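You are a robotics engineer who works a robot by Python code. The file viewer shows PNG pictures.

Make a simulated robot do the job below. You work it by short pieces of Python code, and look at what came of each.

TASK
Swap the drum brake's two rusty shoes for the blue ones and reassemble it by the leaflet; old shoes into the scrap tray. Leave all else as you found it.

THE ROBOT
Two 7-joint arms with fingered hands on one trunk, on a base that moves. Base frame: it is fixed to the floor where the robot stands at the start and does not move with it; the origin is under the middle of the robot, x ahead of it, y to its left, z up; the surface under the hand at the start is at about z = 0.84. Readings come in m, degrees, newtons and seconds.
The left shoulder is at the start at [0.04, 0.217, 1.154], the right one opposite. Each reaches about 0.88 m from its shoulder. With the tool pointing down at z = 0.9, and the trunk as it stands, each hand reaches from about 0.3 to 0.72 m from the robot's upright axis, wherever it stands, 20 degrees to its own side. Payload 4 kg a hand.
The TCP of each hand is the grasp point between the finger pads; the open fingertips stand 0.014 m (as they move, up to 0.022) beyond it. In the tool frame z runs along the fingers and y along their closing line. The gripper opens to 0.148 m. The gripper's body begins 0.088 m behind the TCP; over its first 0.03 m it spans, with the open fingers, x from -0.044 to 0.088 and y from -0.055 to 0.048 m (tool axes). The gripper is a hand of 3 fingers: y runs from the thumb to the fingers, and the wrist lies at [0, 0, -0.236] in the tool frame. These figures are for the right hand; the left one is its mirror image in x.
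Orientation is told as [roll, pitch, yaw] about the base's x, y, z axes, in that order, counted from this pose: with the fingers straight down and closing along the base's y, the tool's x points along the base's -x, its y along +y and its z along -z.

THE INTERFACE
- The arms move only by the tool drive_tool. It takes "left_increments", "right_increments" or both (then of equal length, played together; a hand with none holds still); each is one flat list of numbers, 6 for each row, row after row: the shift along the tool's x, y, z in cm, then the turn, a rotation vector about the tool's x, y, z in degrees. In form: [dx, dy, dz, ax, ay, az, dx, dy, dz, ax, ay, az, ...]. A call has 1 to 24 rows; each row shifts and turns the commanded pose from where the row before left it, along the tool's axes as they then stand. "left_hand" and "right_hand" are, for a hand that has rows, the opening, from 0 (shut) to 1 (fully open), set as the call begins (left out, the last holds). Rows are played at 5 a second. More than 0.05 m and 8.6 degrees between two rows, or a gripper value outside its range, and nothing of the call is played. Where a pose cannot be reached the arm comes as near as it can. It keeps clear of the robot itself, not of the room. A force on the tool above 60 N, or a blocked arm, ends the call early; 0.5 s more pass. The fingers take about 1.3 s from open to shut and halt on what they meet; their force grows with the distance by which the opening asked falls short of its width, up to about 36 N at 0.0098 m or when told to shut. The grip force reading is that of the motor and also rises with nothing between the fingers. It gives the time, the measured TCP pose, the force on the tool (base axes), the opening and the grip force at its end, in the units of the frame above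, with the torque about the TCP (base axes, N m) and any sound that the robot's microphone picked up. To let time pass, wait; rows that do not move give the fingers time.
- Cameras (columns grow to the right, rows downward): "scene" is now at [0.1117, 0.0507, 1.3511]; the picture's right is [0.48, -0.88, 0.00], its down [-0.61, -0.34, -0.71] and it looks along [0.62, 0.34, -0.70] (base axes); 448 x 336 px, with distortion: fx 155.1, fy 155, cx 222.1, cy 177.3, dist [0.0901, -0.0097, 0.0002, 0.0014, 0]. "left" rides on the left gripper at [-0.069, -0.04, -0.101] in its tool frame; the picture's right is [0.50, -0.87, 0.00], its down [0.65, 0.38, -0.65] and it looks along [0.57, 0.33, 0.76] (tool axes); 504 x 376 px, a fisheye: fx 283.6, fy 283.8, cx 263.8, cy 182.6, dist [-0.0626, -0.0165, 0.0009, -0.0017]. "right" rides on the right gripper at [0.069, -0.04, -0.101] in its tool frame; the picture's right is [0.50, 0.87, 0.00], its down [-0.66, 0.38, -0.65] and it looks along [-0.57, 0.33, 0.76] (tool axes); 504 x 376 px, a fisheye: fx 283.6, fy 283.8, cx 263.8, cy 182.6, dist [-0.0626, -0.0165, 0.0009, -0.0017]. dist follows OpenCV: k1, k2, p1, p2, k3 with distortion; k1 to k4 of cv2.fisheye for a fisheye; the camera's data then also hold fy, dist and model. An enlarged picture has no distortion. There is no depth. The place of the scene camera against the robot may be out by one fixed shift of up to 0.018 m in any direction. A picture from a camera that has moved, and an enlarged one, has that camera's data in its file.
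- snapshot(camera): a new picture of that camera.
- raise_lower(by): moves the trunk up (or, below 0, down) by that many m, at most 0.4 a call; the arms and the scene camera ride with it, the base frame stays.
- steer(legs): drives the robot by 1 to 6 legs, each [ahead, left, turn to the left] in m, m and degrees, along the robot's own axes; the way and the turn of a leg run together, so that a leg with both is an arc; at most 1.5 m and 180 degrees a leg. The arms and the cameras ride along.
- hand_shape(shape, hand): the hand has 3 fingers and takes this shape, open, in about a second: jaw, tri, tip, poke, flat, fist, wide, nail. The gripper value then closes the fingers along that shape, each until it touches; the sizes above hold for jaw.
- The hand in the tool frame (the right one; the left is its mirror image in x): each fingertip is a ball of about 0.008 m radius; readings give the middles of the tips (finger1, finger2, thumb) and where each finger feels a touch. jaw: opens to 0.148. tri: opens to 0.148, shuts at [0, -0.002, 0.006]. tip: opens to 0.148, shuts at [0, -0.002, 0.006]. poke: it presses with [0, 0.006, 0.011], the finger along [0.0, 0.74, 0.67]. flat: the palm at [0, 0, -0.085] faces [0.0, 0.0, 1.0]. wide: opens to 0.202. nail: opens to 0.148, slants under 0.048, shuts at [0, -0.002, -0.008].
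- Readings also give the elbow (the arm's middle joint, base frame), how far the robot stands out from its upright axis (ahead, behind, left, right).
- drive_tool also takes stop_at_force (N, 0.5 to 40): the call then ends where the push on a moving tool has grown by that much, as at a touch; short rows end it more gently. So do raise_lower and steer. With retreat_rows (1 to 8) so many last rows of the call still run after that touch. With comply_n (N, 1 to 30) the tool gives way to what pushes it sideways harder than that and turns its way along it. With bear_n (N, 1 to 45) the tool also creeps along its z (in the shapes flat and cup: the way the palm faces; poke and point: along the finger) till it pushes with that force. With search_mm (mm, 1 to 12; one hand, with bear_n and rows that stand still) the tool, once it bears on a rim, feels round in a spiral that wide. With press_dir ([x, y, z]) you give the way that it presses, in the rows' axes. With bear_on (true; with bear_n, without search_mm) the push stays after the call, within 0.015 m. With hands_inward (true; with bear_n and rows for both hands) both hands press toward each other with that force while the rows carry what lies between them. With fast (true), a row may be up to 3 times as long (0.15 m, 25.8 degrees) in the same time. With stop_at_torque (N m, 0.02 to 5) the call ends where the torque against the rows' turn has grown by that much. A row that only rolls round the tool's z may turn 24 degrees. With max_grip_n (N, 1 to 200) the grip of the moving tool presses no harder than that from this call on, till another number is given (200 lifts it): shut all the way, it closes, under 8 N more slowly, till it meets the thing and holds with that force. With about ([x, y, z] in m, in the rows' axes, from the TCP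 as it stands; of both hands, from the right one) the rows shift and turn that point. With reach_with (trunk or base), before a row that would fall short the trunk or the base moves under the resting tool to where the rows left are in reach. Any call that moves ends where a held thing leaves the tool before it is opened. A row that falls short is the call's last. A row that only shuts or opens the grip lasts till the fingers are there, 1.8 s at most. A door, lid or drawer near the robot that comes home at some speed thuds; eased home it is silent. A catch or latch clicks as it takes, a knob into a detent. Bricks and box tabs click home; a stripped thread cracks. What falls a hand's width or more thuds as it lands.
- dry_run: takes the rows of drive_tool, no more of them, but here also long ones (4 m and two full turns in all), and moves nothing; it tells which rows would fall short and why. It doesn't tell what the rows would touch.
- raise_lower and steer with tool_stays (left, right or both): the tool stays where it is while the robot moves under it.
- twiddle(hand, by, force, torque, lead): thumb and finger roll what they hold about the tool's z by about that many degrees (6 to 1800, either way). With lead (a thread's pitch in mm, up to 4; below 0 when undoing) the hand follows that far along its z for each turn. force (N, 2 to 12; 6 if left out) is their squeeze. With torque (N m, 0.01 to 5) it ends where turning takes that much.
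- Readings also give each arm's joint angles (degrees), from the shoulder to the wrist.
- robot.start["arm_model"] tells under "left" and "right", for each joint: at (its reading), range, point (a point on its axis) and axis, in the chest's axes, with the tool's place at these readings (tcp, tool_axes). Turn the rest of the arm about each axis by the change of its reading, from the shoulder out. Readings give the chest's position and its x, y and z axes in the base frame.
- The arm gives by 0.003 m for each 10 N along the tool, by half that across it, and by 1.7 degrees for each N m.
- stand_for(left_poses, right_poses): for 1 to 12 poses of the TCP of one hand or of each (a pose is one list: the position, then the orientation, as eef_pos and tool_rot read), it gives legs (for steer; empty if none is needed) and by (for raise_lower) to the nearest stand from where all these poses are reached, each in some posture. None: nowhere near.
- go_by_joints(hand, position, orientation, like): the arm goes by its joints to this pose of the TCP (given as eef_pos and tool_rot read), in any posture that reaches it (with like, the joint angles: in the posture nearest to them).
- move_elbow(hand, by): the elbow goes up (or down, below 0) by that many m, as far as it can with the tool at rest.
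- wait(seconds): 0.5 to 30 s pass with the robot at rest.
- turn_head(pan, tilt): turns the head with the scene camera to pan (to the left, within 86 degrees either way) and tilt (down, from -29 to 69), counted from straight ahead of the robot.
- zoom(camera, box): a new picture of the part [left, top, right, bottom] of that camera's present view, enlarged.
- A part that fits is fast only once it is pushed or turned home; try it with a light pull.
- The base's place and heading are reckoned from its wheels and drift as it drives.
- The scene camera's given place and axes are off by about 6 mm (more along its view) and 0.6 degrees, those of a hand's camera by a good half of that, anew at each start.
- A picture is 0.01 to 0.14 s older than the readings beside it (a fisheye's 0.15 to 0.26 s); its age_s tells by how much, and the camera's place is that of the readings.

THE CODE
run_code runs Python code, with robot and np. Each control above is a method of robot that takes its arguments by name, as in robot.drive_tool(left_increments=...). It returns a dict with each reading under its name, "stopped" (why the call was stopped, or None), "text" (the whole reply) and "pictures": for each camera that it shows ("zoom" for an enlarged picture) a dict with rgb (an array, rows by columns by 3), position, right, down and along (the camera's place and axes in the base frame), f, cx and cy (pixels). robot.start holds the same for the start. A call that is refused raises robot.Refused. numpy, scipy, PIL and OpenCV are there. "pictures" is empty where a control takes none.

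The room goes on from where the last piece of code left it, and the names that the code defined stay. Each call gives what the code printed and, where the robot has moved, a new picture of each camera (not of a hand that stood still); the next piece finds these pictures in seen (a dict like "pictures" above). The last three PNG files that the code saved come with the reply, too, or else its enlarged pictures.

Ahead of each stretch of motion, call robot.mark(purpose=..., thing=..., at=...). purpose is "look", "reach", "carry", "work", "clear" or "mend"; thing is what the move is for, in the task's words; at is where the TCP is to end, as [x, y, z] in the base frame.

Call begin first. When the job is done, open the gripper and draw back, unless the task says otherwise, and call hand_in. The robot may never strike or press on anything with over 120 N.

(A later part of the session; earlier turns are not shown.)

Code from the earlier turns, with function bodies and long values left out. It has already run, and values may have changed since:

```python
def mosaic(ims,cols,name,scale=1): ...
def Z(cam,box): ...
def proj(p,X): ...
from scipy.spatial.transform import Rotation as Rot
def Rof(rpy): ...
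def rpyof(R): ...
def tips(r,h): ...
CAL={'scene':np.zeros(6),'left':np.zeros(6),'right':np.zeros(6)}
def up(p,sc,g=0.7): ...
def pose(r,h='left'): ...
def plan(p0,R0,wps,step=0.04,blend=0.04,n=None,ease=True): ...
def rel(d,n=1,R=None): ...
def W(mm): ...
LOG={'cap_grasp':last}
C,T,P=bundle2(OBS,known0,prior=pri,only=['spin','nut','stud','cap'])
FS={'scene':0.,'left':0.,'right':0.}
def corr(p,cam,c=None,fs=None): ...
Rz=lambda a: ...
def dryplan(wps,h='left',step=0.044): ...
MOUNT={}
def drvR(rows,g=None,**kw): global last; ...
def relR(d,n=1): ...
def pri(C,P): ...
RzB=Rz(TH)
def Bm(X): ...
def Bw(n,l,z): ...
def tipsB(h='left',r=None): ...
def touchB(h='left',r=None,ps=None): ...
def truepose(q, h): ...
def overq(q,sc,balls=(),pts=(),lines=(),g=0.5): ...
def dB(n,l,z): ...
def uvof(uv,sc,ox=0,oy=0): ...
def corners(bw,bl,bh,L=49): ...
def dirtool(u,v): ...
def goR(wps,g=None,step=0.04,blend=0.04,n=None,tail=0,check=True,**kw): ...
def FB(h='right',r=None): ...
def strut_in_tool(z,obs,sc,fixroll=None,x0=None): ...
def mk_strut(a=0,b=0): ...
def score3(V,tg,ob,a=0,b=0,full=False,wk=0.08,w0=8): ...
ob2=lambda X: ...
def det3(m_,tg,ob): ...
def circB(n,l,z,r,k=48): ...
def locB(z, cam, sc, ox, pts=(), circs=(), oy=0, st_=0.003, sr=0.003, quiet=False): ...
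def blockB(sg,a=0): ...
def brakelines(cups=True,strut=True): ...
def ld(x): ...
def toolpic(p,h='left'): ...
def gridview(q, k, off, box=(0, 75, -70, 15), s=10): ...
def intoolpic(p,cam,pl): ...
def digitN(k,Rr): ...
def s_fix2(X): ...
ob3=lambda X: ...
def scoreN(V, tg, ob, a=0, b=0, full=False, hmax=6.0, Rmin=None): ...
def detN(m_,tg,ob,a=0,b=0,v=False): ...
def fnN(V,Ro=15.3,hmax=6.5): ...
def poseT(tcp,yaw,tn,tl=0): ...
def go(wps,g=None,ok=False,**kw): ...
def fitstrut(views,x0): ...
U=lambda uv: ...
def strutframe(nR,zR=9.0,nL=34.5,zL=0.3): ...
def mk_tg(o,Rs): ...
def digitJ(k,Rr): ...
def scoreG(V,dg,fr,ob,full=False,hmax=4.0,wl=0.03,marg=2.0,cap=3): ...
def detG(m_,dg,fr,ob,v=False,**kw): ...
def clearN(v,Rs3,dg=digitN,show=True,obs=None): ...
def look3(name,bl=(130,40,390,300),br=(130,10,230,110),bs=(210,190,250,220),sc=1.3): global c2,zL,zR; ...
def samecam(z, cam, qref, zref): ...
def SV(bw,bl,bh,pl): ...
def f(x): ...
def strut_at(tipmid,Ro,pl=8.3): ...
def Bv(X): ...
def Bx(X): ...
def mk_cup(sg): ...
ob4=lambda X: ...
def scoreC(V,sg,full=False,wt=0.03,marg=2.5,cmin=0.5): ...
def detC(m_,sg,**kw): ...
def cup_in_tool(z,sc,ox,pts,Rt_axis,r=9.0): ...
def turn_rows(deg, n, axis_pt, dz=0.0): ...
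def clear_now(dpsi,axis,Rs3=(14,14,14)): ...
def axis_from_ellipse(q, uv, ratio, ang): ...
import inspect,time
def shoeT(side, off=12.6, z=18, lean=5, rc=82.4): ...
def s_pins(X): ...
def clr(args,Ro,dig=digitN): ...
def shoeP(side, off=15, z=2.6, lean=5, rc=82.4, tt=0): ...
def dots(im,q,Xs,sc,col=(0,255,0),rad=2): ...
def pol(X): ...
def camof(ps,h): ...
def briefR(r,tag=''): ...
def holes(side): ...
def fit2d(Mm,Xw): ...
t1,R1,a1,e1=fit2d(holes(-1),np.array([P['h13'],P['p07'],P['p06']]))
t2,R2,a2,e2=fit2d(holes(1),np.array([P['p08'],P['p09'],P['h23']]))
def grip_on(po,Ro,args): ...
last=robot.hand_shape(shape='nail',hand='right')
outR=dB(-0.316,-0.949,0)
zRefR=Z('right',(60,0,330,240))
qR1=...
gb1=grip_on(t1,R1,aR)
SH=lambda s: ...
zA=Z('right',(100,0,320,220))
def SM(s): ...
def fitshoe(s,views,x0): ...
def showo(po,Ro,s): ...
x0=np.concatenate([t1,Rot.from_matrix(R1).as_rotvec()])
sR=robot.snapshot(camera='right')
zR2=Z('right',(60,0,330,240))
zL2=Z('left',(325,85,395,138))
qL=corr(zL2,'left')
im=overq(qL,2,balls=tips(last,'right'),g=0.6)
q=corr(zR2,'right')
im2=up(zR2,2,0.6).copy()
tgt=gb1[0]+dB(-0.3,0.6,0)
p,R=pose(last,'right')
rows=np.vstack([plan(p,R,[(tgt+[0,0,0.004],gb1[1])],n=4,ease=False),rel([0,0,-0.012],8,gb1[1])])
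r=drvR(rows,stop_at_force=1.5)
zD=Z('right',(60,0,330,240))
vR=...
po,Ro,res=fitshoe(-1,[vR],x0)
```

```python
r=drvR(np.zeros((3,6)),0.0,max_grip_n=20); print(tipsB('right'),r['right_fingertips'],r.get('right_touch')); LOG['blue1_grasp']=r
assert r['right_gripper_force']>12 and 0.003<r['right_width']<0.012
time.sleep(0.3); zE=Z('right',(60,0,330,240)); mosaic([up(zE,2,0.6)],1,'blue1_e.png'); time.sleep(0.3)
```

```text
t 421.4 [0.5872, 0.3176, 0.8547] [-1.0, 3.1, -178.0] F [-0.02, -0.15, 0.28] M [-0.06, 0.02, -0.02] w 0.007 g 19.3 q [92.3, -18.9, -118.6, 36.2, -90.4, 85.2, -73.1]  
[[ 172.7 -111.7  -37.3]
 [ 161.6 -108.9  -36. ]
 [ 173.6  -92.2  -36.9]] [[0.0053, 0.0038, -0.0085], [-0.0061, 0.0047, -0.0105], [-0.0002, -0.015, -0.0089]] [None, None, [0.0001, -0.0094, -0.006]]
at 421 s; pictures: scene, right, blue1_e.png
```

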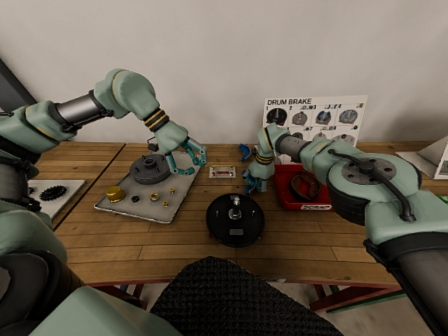

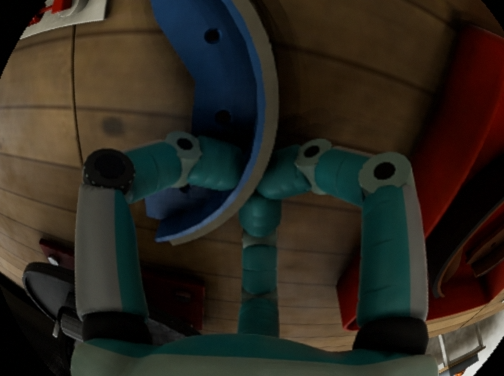

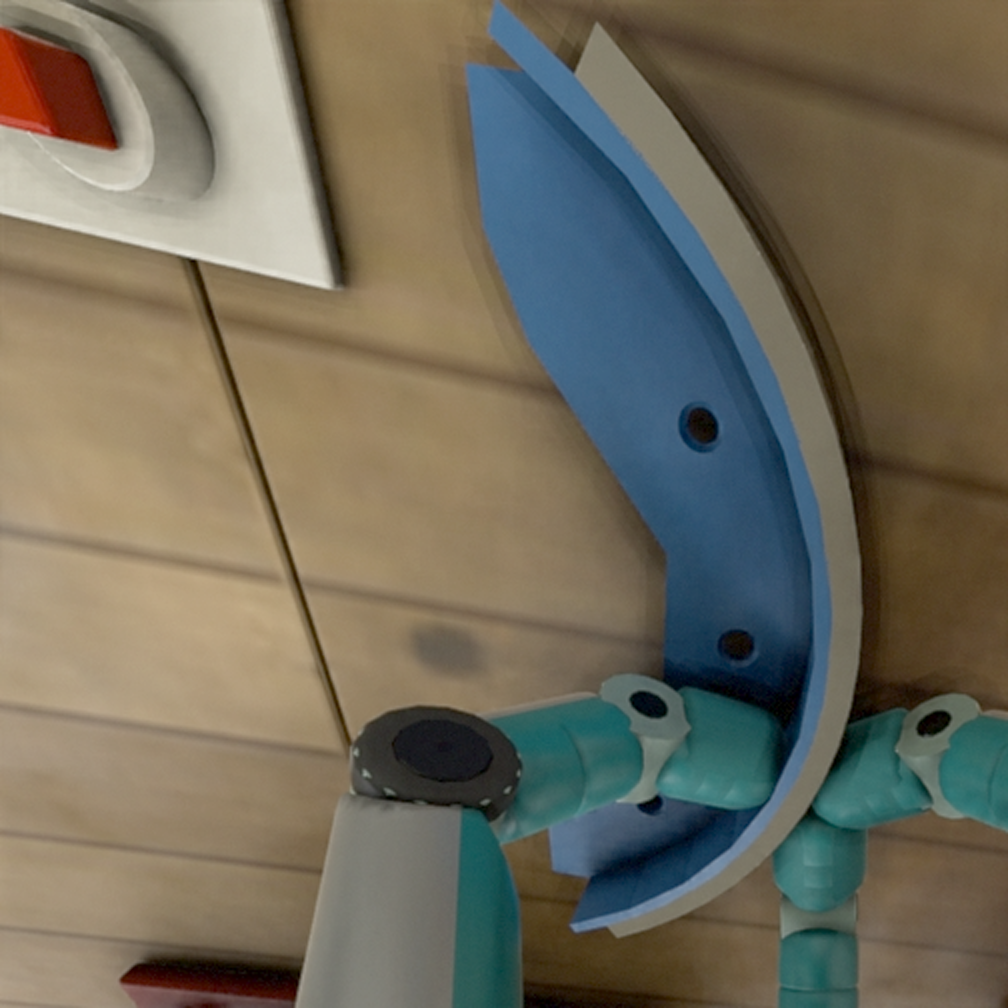

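```python
p,R=pose(last,'right')
Rh=RzB@Rot.from_rotvec(np.radians([-0.5,-2.5,-0.5])).as_matrix()@RzB.T@R
pH=Bw(-25,-77.5,33)
robot.mark(purpose='carry',thing='near blue brake shoe',at=[float(x) for x in Bw(-25,-77.5,4)])
r=goR([(p+[0,0,0.06],R),(Bw(110,-112,52),Rh),(Bw(-20,-86,50),Rh),(pH,Rh)],step=0.028,blend=0.025,tail=2)
print(Bm(r['right_eef_pos']),r['right_fingertips'])
time.sleep(0.3); zA=Z('right',(30,0,300,240)); zL=Z('left',(160,60,290,158)); mosaic([up(zA,2,0.55),up(zL,2,0.55)],2,'blue1_f.png'); time.sleep(0.3)
```

```text
t 425.1 [0.3939, 0.2737, 0.9339] [-1.0, 5.7, -178.6] F [0.16, -0.12, -1.72] M [-0.06, 0.02, 0.01] w 0.0063 g 20.5 q [112.5, 2.6, -111.8, 109.1, -101.0, 74.4, -18.9]  
  rows 14 err mm [-1.3 -1.6  0.2] deg [-0.35 -0.08 -0.11]
[-26.8 -78.5  33.2] [[0.0053, 0.0038, -0.0085], [-0.0059, 0.0045, -0.0086], [0.0, -0.0148, -0.0079]]
at 425 s; pictures: scene, right
```

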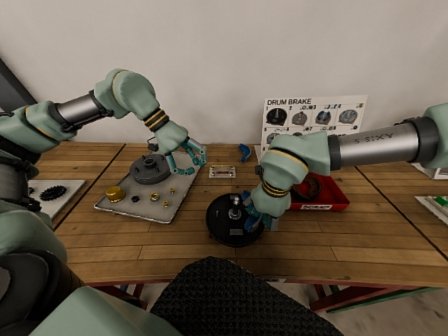

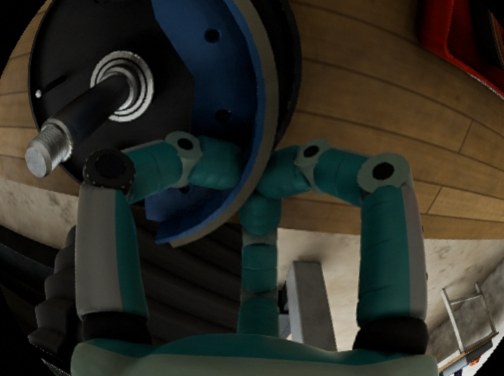

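View /workdir/runs/start0/blue1_f.png

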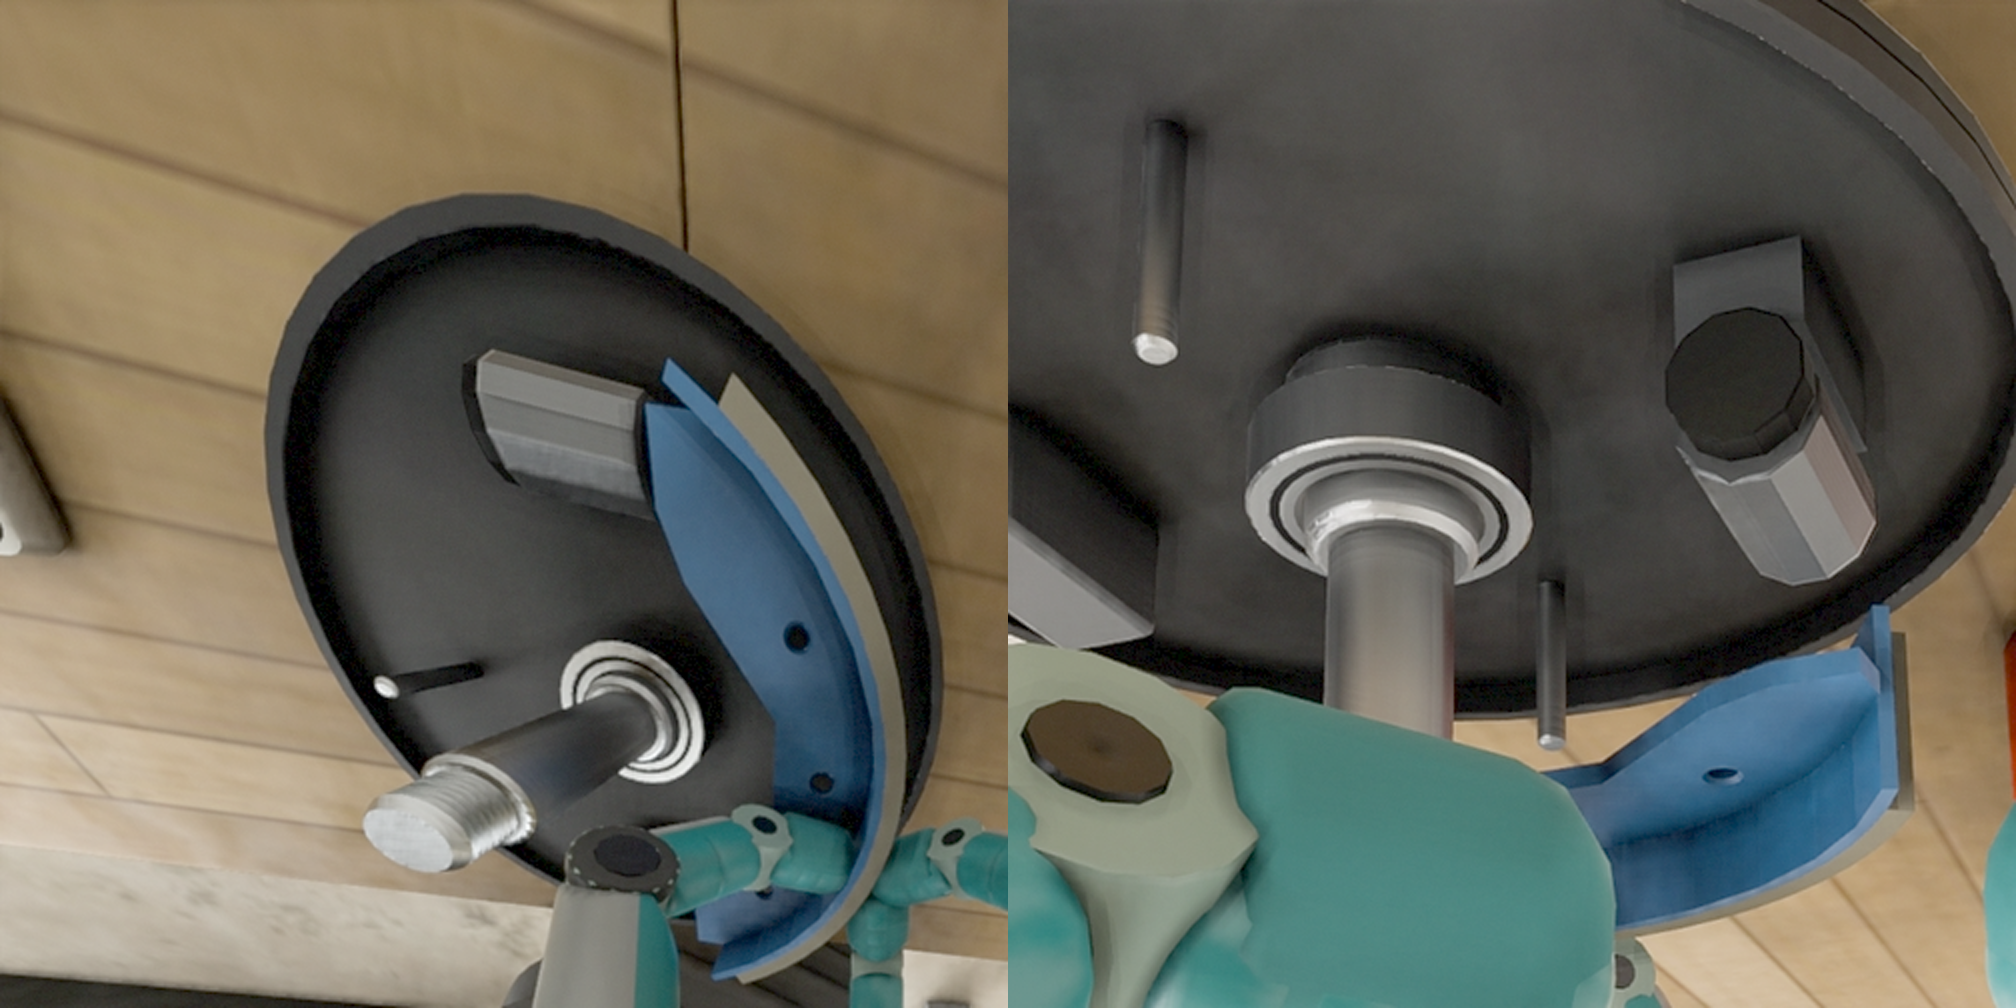

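```python
zA=Z('right',(60,0,330,240)); mosaic([up(zA,2.6,0.5)],1,'blue1_g.png'); time.sleep(0.3)
```

```text
at 425 s; pictures: blue1_g.png
```

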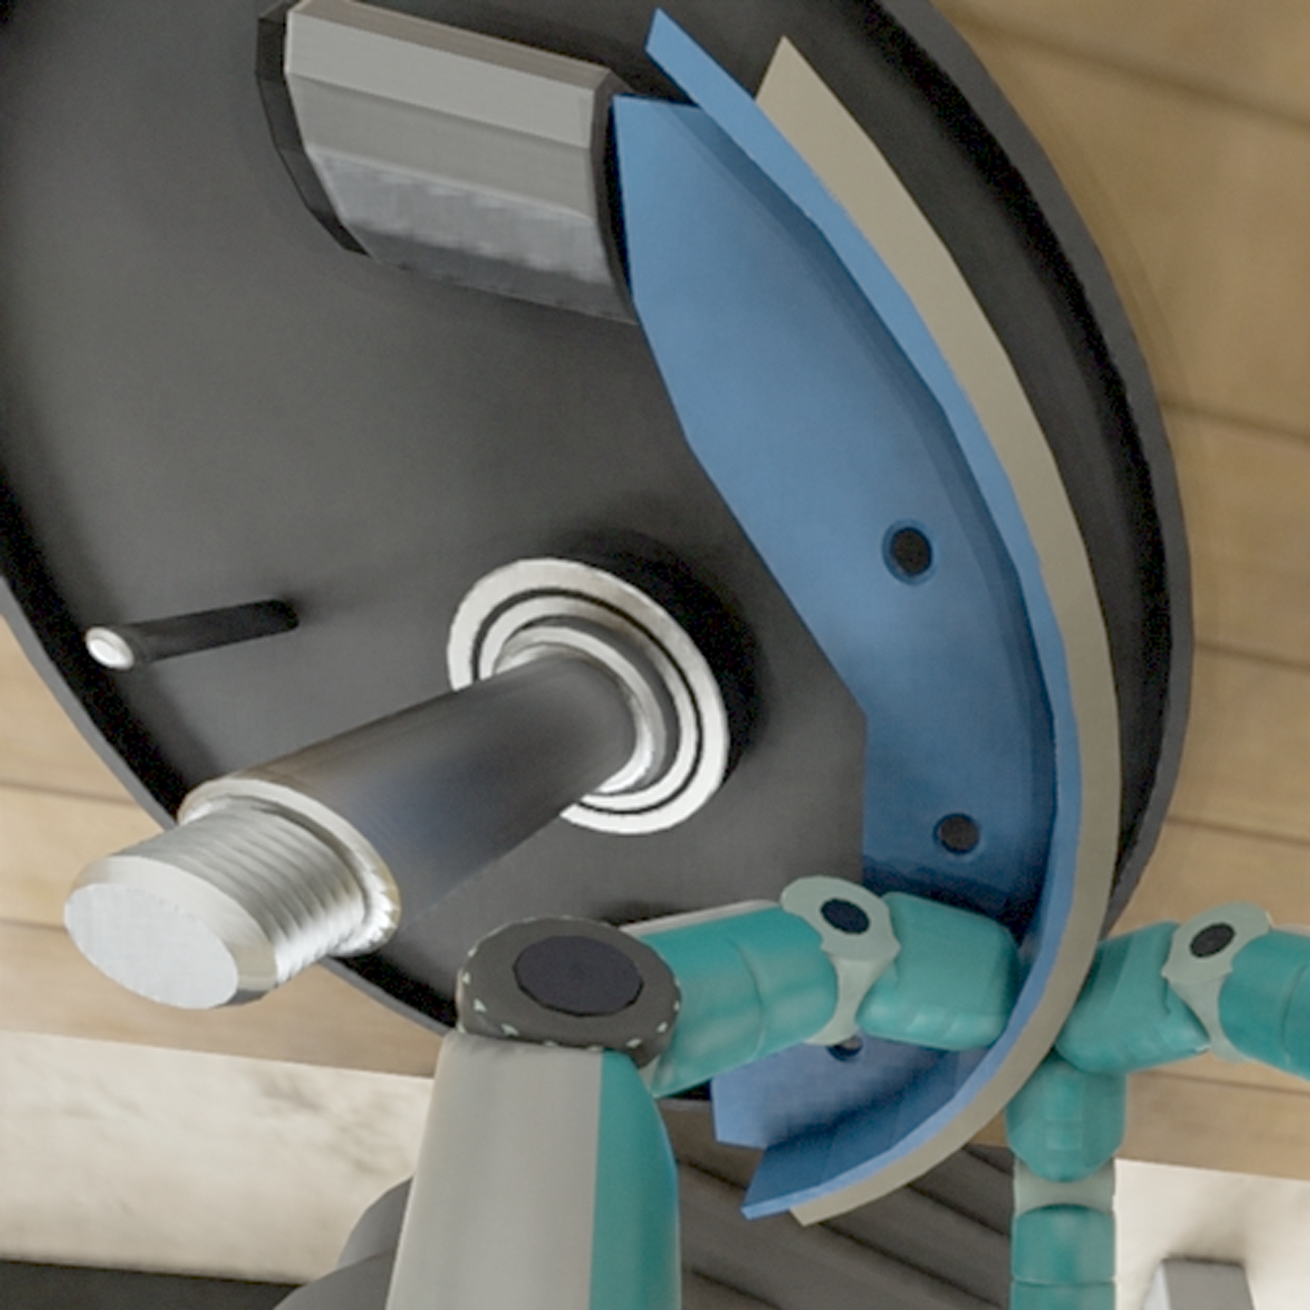

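View /workdir/runs/start0/blue1_g.png

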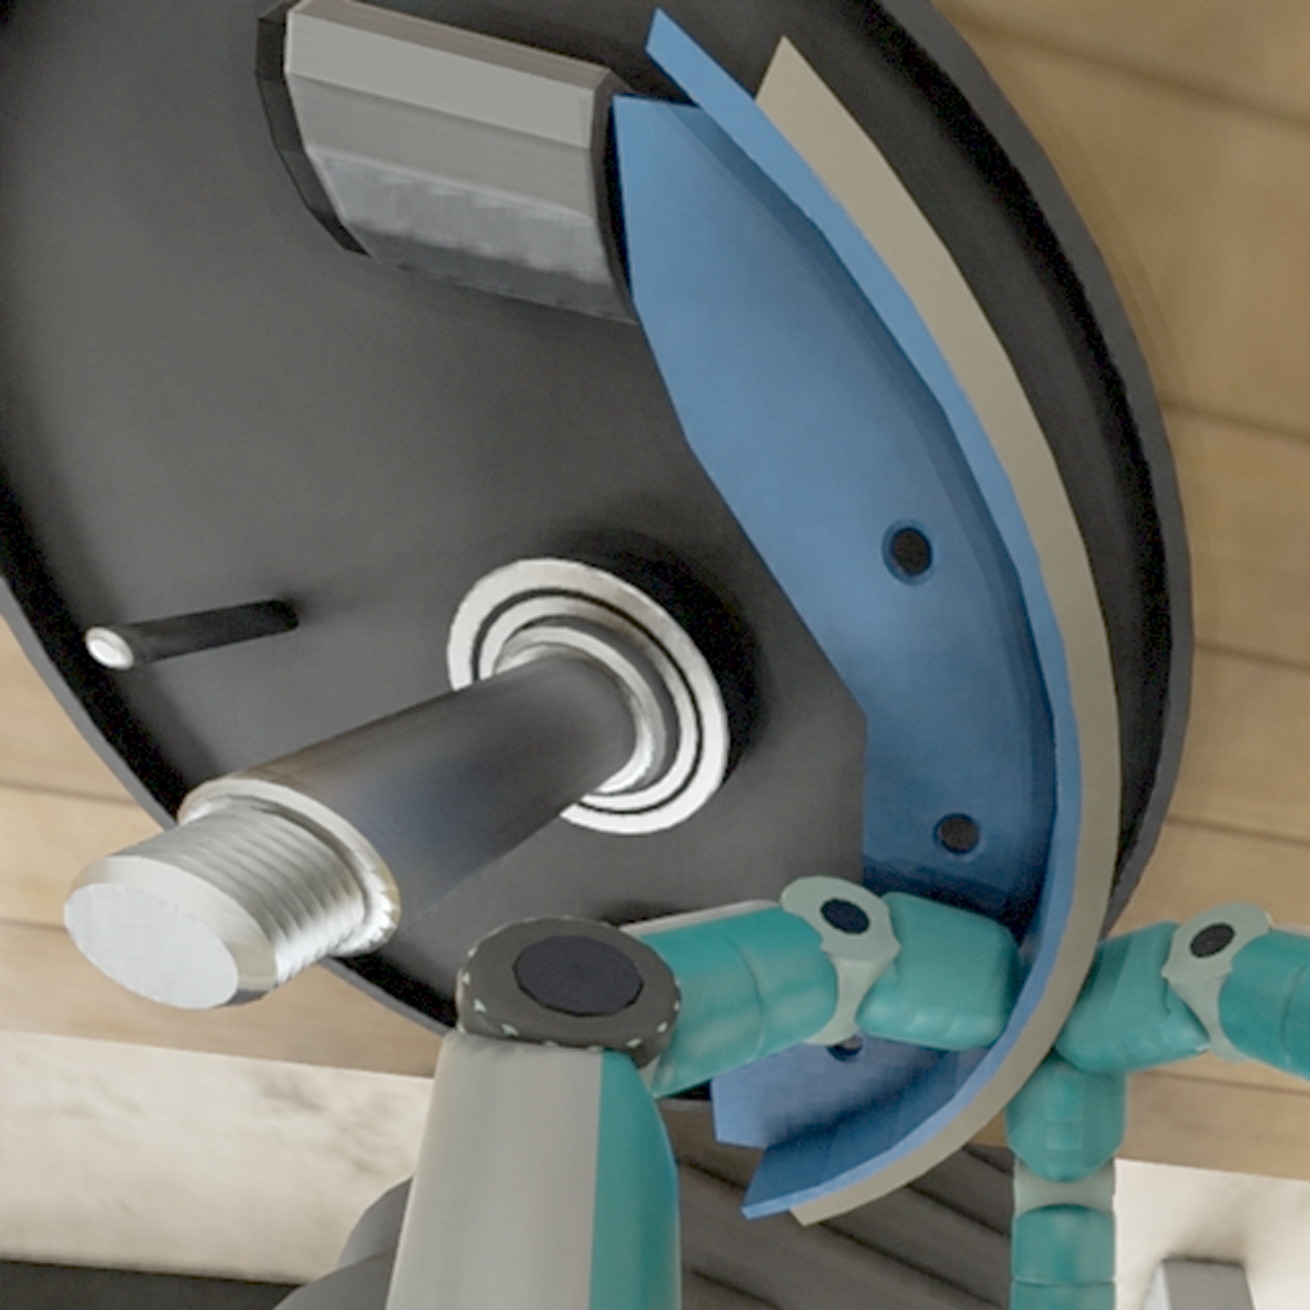

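```python
qA=locB(zA,'right',2.6,0,pts=[((0,58,19),(105,647)),((0,0,84.3),(152,945))],circs=[((0,0,8.1,20.7),[(535,558),(447,650),(635,833),(728,735),(690,640),(610,578),(705,800),(470,585)])])
print('true',Bm(truepose(qA,'right')[0]),'read',Bm(last['right_eef_pos']))
qL=locB(zL,'left',2,1008,pts=[((0,58,19),(1155,350)),((0,-58,19),(1552,743))],circs=[((0,0,8.1,20.7),[(1385,436),(1246,500),(1533,520),(1290,456),(1490,462),(1290,558),(1495,568)])])
vR=(qA,2.6,0,1,dict(strut=(909,552),pin=(957,835),v1=(866,714),v2=(689,443),web=(613,96),rim=(645,48),rimo=(657,8),lin=(783,37),rimb=(742,1209),rimob=(748,1218),linb=(803,1225),webb=(717,1141)))
vL=(qL,2,1008,0.7,dict(strut=(1722,776),v1=(1603,785),rim=(1886,789),web=(1862,672)))
x0=np.concatenate([Bw(0,0,29),Rot.from_matrix(RzB).as_rotvec()])
for vs in ([vR],[vR,vL]):
    po,Ro,res=fitshoe(-1,vs,x0); print(res); showo(po,Ro,-1)
vO=(qR1,2,0,1,dict(strut=(703,421),pin=(735,637),v1=(668,545),v2=(537,333),web=(483,61),rim=(501,32),lin=(611,27),rimob=(569,910),webb=(551,855)))
p0,R0_,res=fitshoe(-1,[vO],x0); print(res); showo(p0,R0_,-1)
```

```text
cam shift (brake mm) [1.4 0.  0.9] rot [ 0.03  0.06 -0.09] res [ 0.6  1.   0.  -0.   0.3  0.9  0.2 -0.6 -0.   1.3  0.7  0.3]
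true [-24.9 -79.4  34.2] read [-26.8 -78.5  33.2]
   cam shift (brake mm) [1.3 1.3 0.9] rot [-0.03  0.02  0.08] res [ 0.2  0.   0.  -0.6 -0.2 -0.4  0.6  2.4 -1.3  0.1  1.6]
[1.3 0.6 1.1 0.5 0.8 0.9 1.1 0.4 0.3 0.6 0.4 0.7]
  pin [ -1.1 -60.   32.2] far [ 58.7 -22.   31.9] near [-61.3 -22.8  32.2] rot(n,l,z) [-0.31  0.14  0.4 ]
[0.2 1.7 2.3 1.1 2.  0.5 1.8 0.6 0.2 0.7 0.5 0.9 0.7 2.2 1.7 1.6]
  pin [ -1.3 -60.3  33. ] far [ 58.6 -22.6  33.4] near [-61.4 -22.9  32. ] rot(n,l,z) [-0.41 -0.67  0.14]
[0.8 0.7 0.6 0.3 1.4 1.5 1.1 2.1 1.3]
  pin [ -0.2 -58.1   2.2] far [ 60.2 -21.3   1.5] near [-59.8 -19.8   2.2] rot(n,l,z) [-0.5   0.33 -0.69]
at 425 s; pictures: none, as the robot has not moved
```

```python
def move_obj(h,piv,d,rv,n,**kw):
    # turn by rv (brake axes, deg) about the point piv (base) and shift by d (brake mm), as increments on the commanded pose
    p,R=pose(last,h); Q=RzB@Rot.from_rotvec(np.radians(rv)).as_matrix()@RzB.T
    return plan(p,R,[(piv+Q@(p-piv)+dB(*d),Q@R)],n=n,ease=False)
piv=Bw(-1.2,-60.1,32.5)
rows=np.vstack([move_obj('right',piv,(1.2,2.0,-7),(0.3,0,-0.9),3),np.zeros((2,6))])
r=drvR(rows,stop_at_force=3); print(Bm(r['right_eef_pos']))
time.sleep(0.3); zA=Z('right',(60,0,330,240)); zL=Z('left',(160,60,290,158)); mosaic([up(zA,2.6,0.5)],1,'blue1_h.png');  mosaic([up(zL,2,0.5)],1,'blue1_i.png'); time.sleep(0.3)
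```

```text
t 426.4 [0.3958, 0.2772, 0.9266] [-1.4, 5.4, -179.0] F [0.07, 0.1, -1.44] M [-0.03, 0.01, 0.01] w 0.0063 g 20.4 q [111.6, 2.2, -112.1, 108.8, -101.5, 73.8, -18.0]  
[-23.8 -75.9  25.9]
at 426 s; pictures: scene, right, blue1_h.png, blue1_i.png
```

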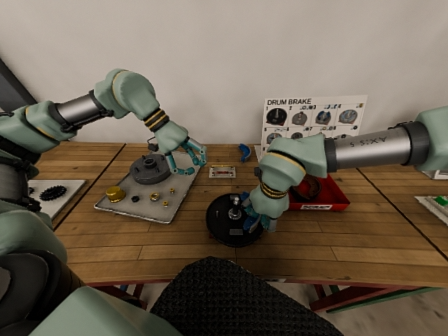

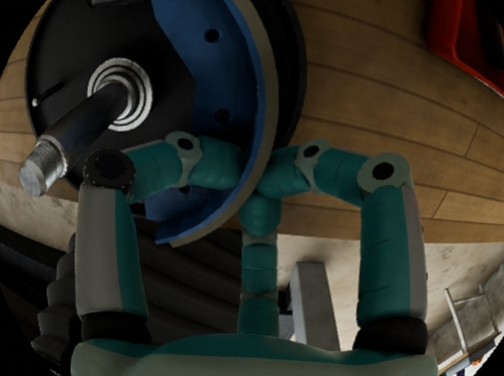

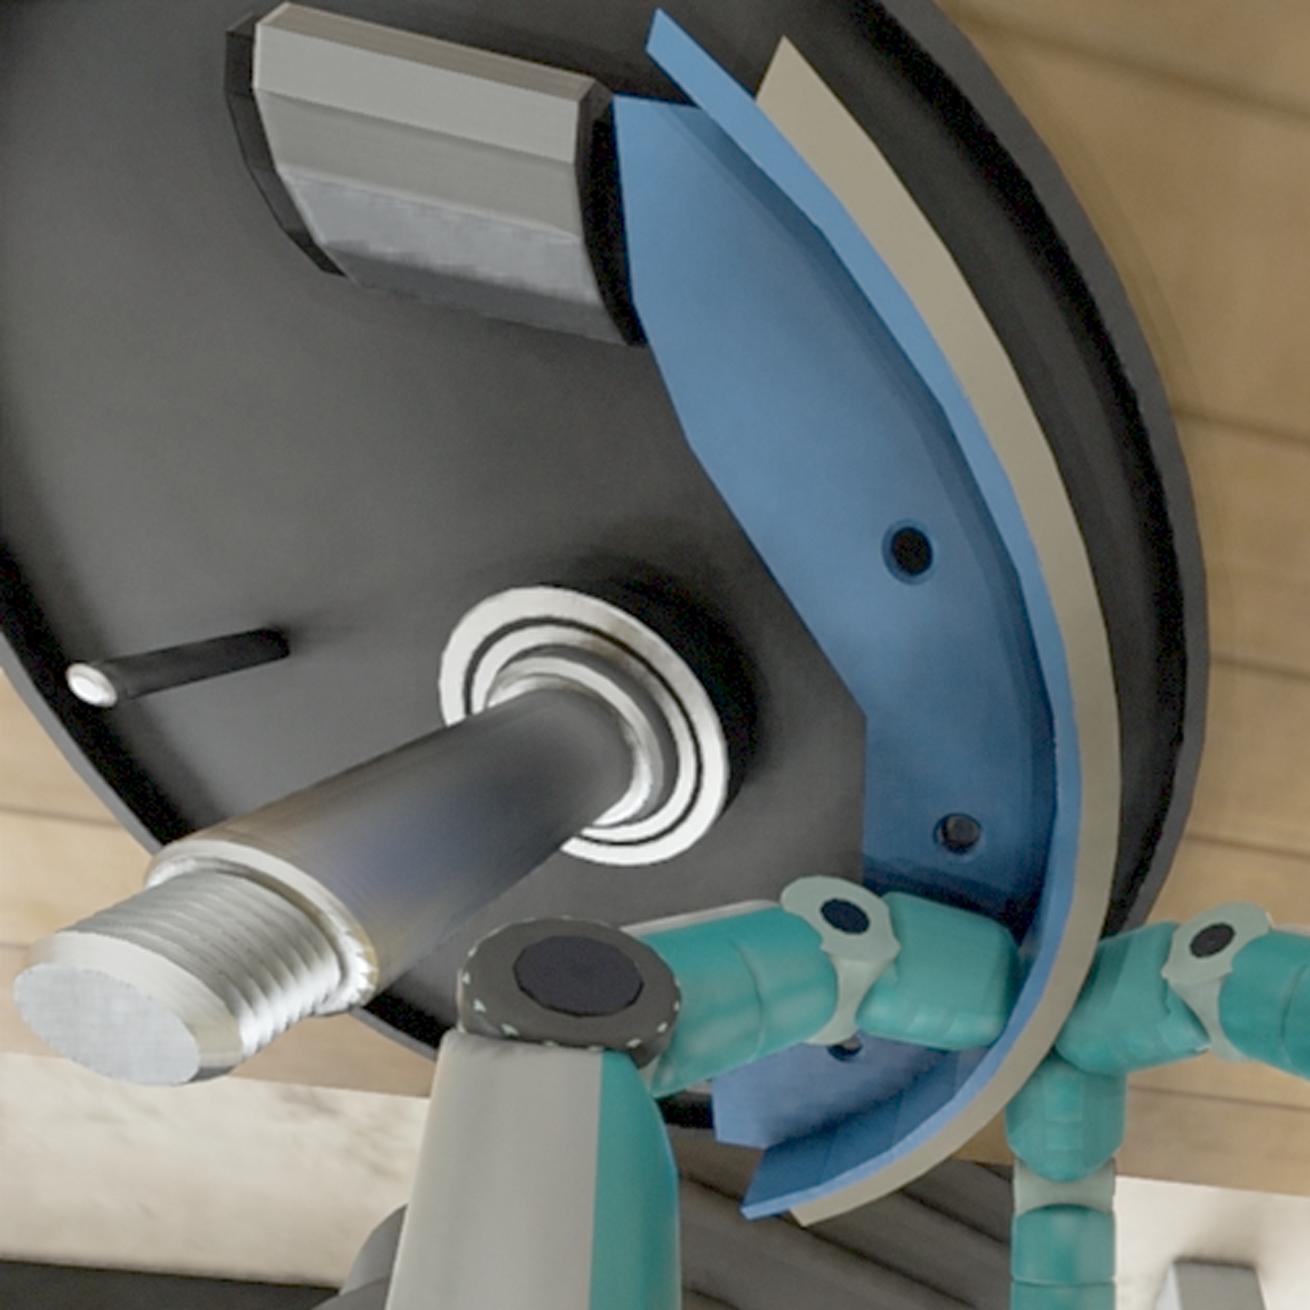

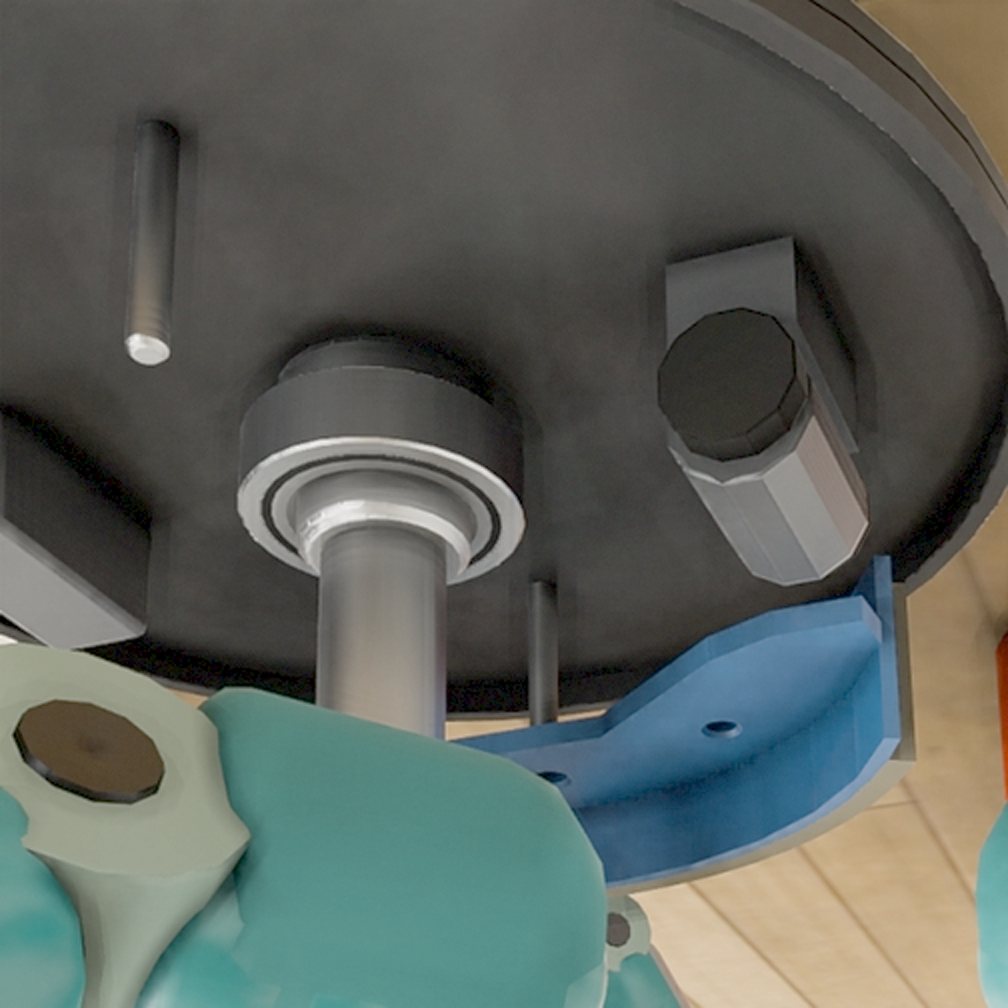

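```python
zH=Z('right',(203,96,243,136)); mosaic([up(zH,1.5,0.4)],1,'blue1_j.png')
qA=locB(zA,'right',2.6,0,pts=[((0,58,19),(90,683)),((0,0,84.3),(106,1024))],circs=[((0,0,8.1,20.7),[(535,586),(439,680),(635,866),(729,765),(690,668),(610,606),(705,832),(463,613)])])
print('true',Bm(truepose(qA,'right')[0]),'read',Bm(last['right_eef_pos']))
vR=(qA,)+vR[1:]
po,Ro,res=fitshoe(-1,[vR],x0); print(res); showo(po,Ro,-1)
qH=samecam(zH,'right',qA,zA); print((proj(qH,[Bw(0,-58,19),po+Ro@np.array([0,-.058,.0027])])+.5)*1.5-.5); time.sleep(0.3)
```

```text
cam shift (brake mm) [ 1.3 -1.5 -0.2] rot [ 0.08 -0.04 -0.14] res [-0.2  1.2  0.4 -0.1  0.4  0.7 -0.4 -0.3 -0.2  0.9  0.8  0.2]
true [-23.3 -76.9  26.4] read [-23.8 -75.9  25.9]
[1.3 0.6 1.1 0.5 0.8 0.9 1.1 0.4 0.3 0.6 0.4 0.7]
  pin [  0.7 -57.7  24.5] far [ 60.8 -20.3  24.3] near [-59.2 -19.9  24.9] rot(n,l,z) [ 0.2   0.29 -0.19]
[[397.485  353.6378]
 [379.8977 386.8191]]
at 426 s; pictures: blue1_j.png
```

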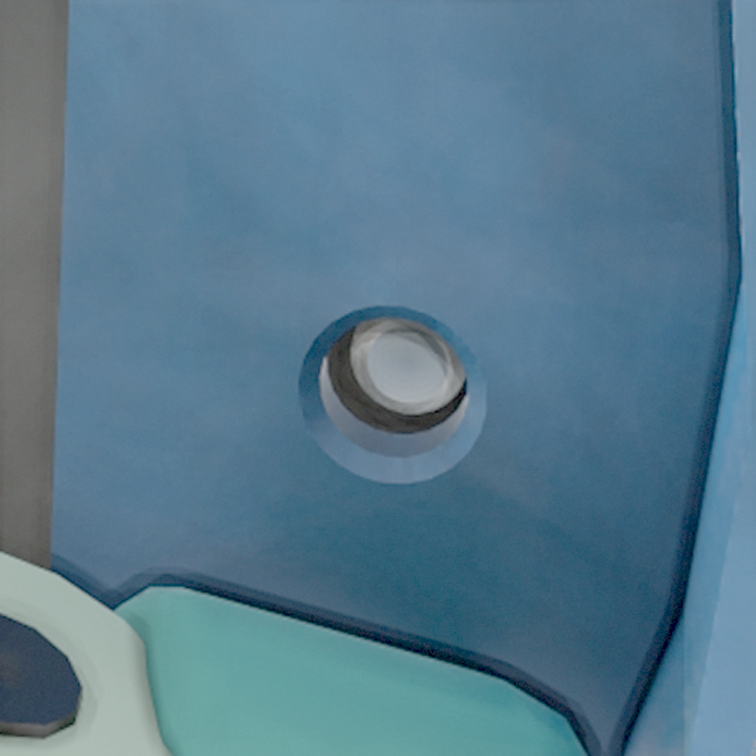

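```python
rows=np.vstack([move_obj('right',Bw(0.8,-57.7,24.5),(-0.9,-0.4,-1.5),(0,0,-0.5),2),relR([0,0,-0.006],4),relR([0,0,-0.017],7)])
r=drvR(rows,stop_at_force=3.5); print(Bm(r['right_eef_pos']),r['stopped'])
time.sleep(0.3); zA=Z('right',(60,0,330,240)); zL=Z('left',(160,60,290,158)); mosaic([up(zA,2,0.5),up(zL,1.6,0.5)],2,'blue1_k.png'); time.sleep(0.3)
```

```text
t 429.7 [0.3938, 0.2769, 0.9052] [-1.5, 5.7, -179.4] F [0.6, -0.2, -1.9] M [-0.05, 0.04, 0.03] w 0.0063 g 20.5 q [109.4, 1.6, -113.7, 109.2, -104.5, 72.3, -14.9] STOP stopped in row 13 (right hand): the force on the tool changed by as mu 
[-25.8 -75.5   4.5] stopped in row 13 (right hand): the force on the tool changed by as much as was asked; the commanded pose now lies on the row's line, as far along as the tool got
at 430 s; pictures: scene, right
```

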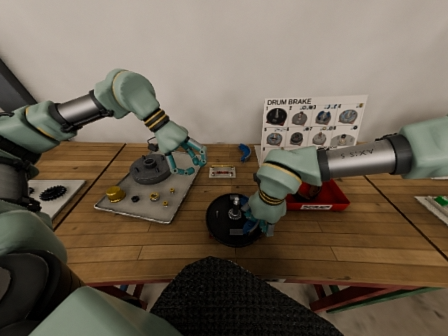

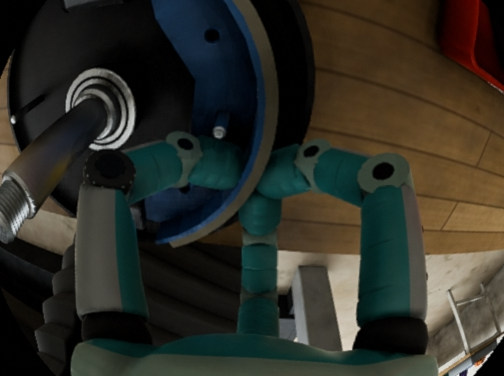

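```python
r=drvR(np.vstack([relR([0,0,-0.002],2),np.zeros((2,6))])); print(Bm(r['right_eef_pos'])); LOG['blue1_place']=r
robot.mark(purpose='clear',thing='right blue brake shoe',at=[float(x) for x in Bw(-27,-80,35)])
r=drvR(np.vstack([relR(dB(-0.3,-0.8,1.0),1),np.zeros((2,6))]),W(21)); print(tipsB('right'),r.get('right_touch'))
time.sleep(0.3); zA=Z('right',(60,0,330,240)); zL=Z('left',(160,60,290,158)); mosaic([up(zA,2,0.5),up(zL,1.6,0.5)],2,'blue1_l.png'); time.sleep(0.5)
```

```text
t 430.6 [0.3943, 0.2768, 0.9051] [-1.5, 5.8, -179.4] F [-0.9, -0.11, 2.21] M [-0.02, 0.01, 0.04] w 0.0063 g 19.7 q [109.3, 1.6, -113.8, 109.0, -104.5, 72.3, -15.0]  
[-25.3 -75.8   4.4]
 t 431.8 [0.3948, 0.2753, 0.9041] [-1.6, 5.8, -179.6] F [0.36, 0.3, 2.0] M [0.03, 0.03, 0.0] w 0.0245 g 0.0 q [109.3, 1.8, -113.9, 109.3, -104.7, 72.1, -14.8]  
[[-15.8 -91.9  13.8]
 [-44.6 -79.8   9.2]
 [-17.8 -55.2  12.3]] [None, None, [-0.0051, -0.0183, -0.0001]]
at 432 s; pictures: scene, right
```

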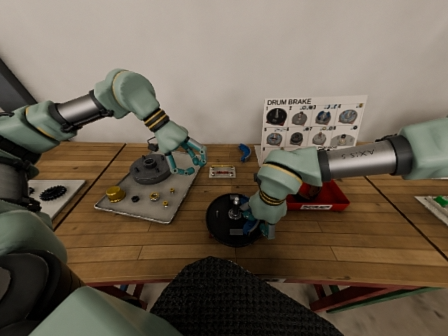

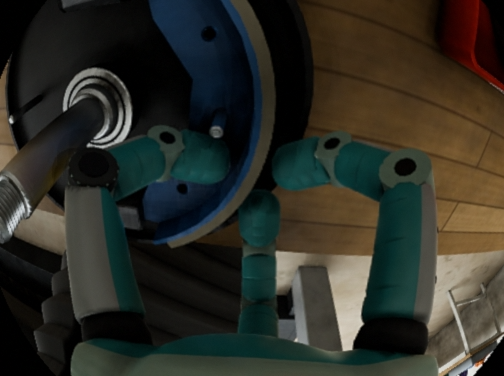

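View /workdir/runs/start0/blue1_l.png

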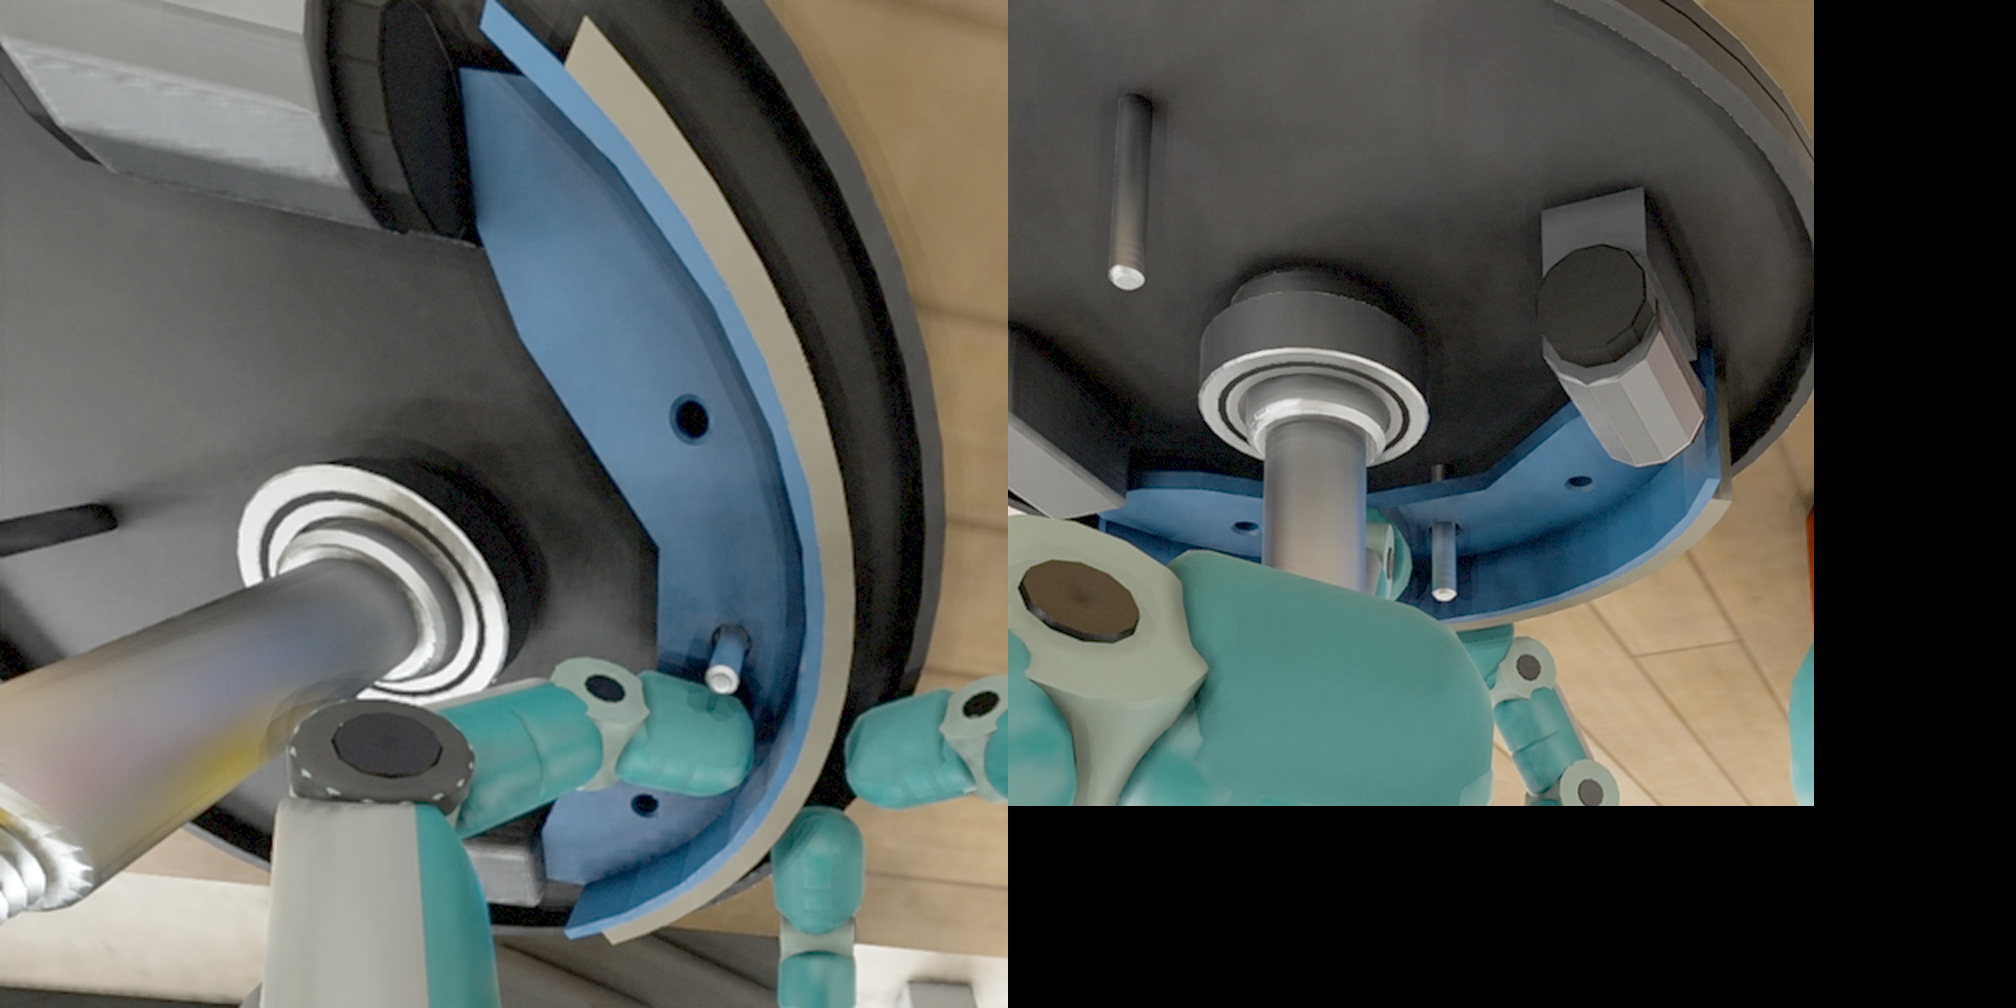

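```python
p,R=pose(last,'right'); psO=(np.array([0.405,0.146,1.050]),Rof([-24,-23,147]))
robot.mark(purpose='clear',thing='right blue brake shoe',at=[float(x) for x in psO[0]])
r=goR([(p+outR*2.5+[0,0,0.006],R),(p+outR*4+[0,0,0.027],R),(p+outR*50+[0,0,0.075],Rz(-8)@R),psO],step=0.03,blend=0.012,tail=1)
pl,Rl=pose(last)
for tt in (-15,-20,-24,-28,-32):
    a_=shoeP(1,off=18.4,lean=2,tt=tt,z=4.2,rc=82.2); g_=grip_on(t2,R2,a_)
    mid=(np.array([0.64,0.46,0.99]),Rot.from_matrix(np.stack([Rl,g_[1]])).mean().as_matrix())
    print(tt,np.round(g_[0],3),np.round(rpyof(g_[1]),1),round(np.linalg.norm(g_[0]-0.236*g_[1][:,2]-[0.057,0.477,1.154]),3),dryplan([mid,(g_[0]+[0,0,0.04],g_[1]),g_]))
```

```text
t 434.9 [0.4047, 0.147, 1.0483] [-23.9, -23.2, 146.7] F [0.4, 0.2, 0.4] M [-0.02, 0.0, 0.02] w 0.0223 g 0.0 q [108.7, 40.5, -98.2, 108.2, -74.4, 76.4, -19.7]  
  rows 14 err mm [-0.3  1.  -1.7] deg [ 0.03  0.22 -0.26]
-15 [0.841 0.409 0.857] [  -2.    15.  -139.4] 0.755 ('left hand would fall short: row 11, 12, 13, 14 (row 11: the arm is stretched; short by 0.011 m and 2.0 degrees; no clear posture reaches the last pose from here; it does with the base 0.2 m ahead and 0.0 to the left; with reach_with the robot looks for a place from which the rows are in reach)', 15)
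-20 [0.841 0.41  0.857] [  -2.1   20.  -139.5] 0.743 ('left hand would fall short: row 12, 13, 14 (row 12: the arm is stretched; short by 0.035 m and 8.0 degrees; no clear posture reaches the last pose from here; it does with the base 0.2 m ahead and 0.0 to the left; with reach_with the robot looks for a place from which the rows are in reach)', 15)
-24 [0.842 0.41  0.857] [  -2.1   24.  -139.6] 0.734 ('left hand would fall short: row 12, 13, 14 (row 12: the arm is stretched; short by 0.027 m and 6.0 degrees; no clear posture reaches the last pose from here; it does with the base 0.2 m ahead and 0.0 to the left; with reach_with the robot looks for a place from which the rows are in reach)', 15)
-28 [0.842 0.41  0.857] [  -2.2   28.  -139.7] 0.727 ('left hand would fall short: row 12, 13, 14 (row 12: the arm is stretched; short by 0.019 m and 4.0 degrees; no clear posture reaches the last pose from here; it does with the base 0.2 m ahead and 0.0 to the left; with reach_with the robot looks for a place from which the rows are in reach)', 15)
-32 [0.842 0.411 0.857] [  -2.2   32.  -139.8] 0.719 ('left hand would fall short: row 12, 13, 14 (row 12: the arm is stretched; short by 0.011 m and 2.0 degrees; no clear posture reaches the last pose from here; it does with the base 0.2 m ahead and 0.0 to the left; with reach_with the robot looks for a place from which the rows are in reach)', 15)
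at 435 s; pictures: scene, right
```

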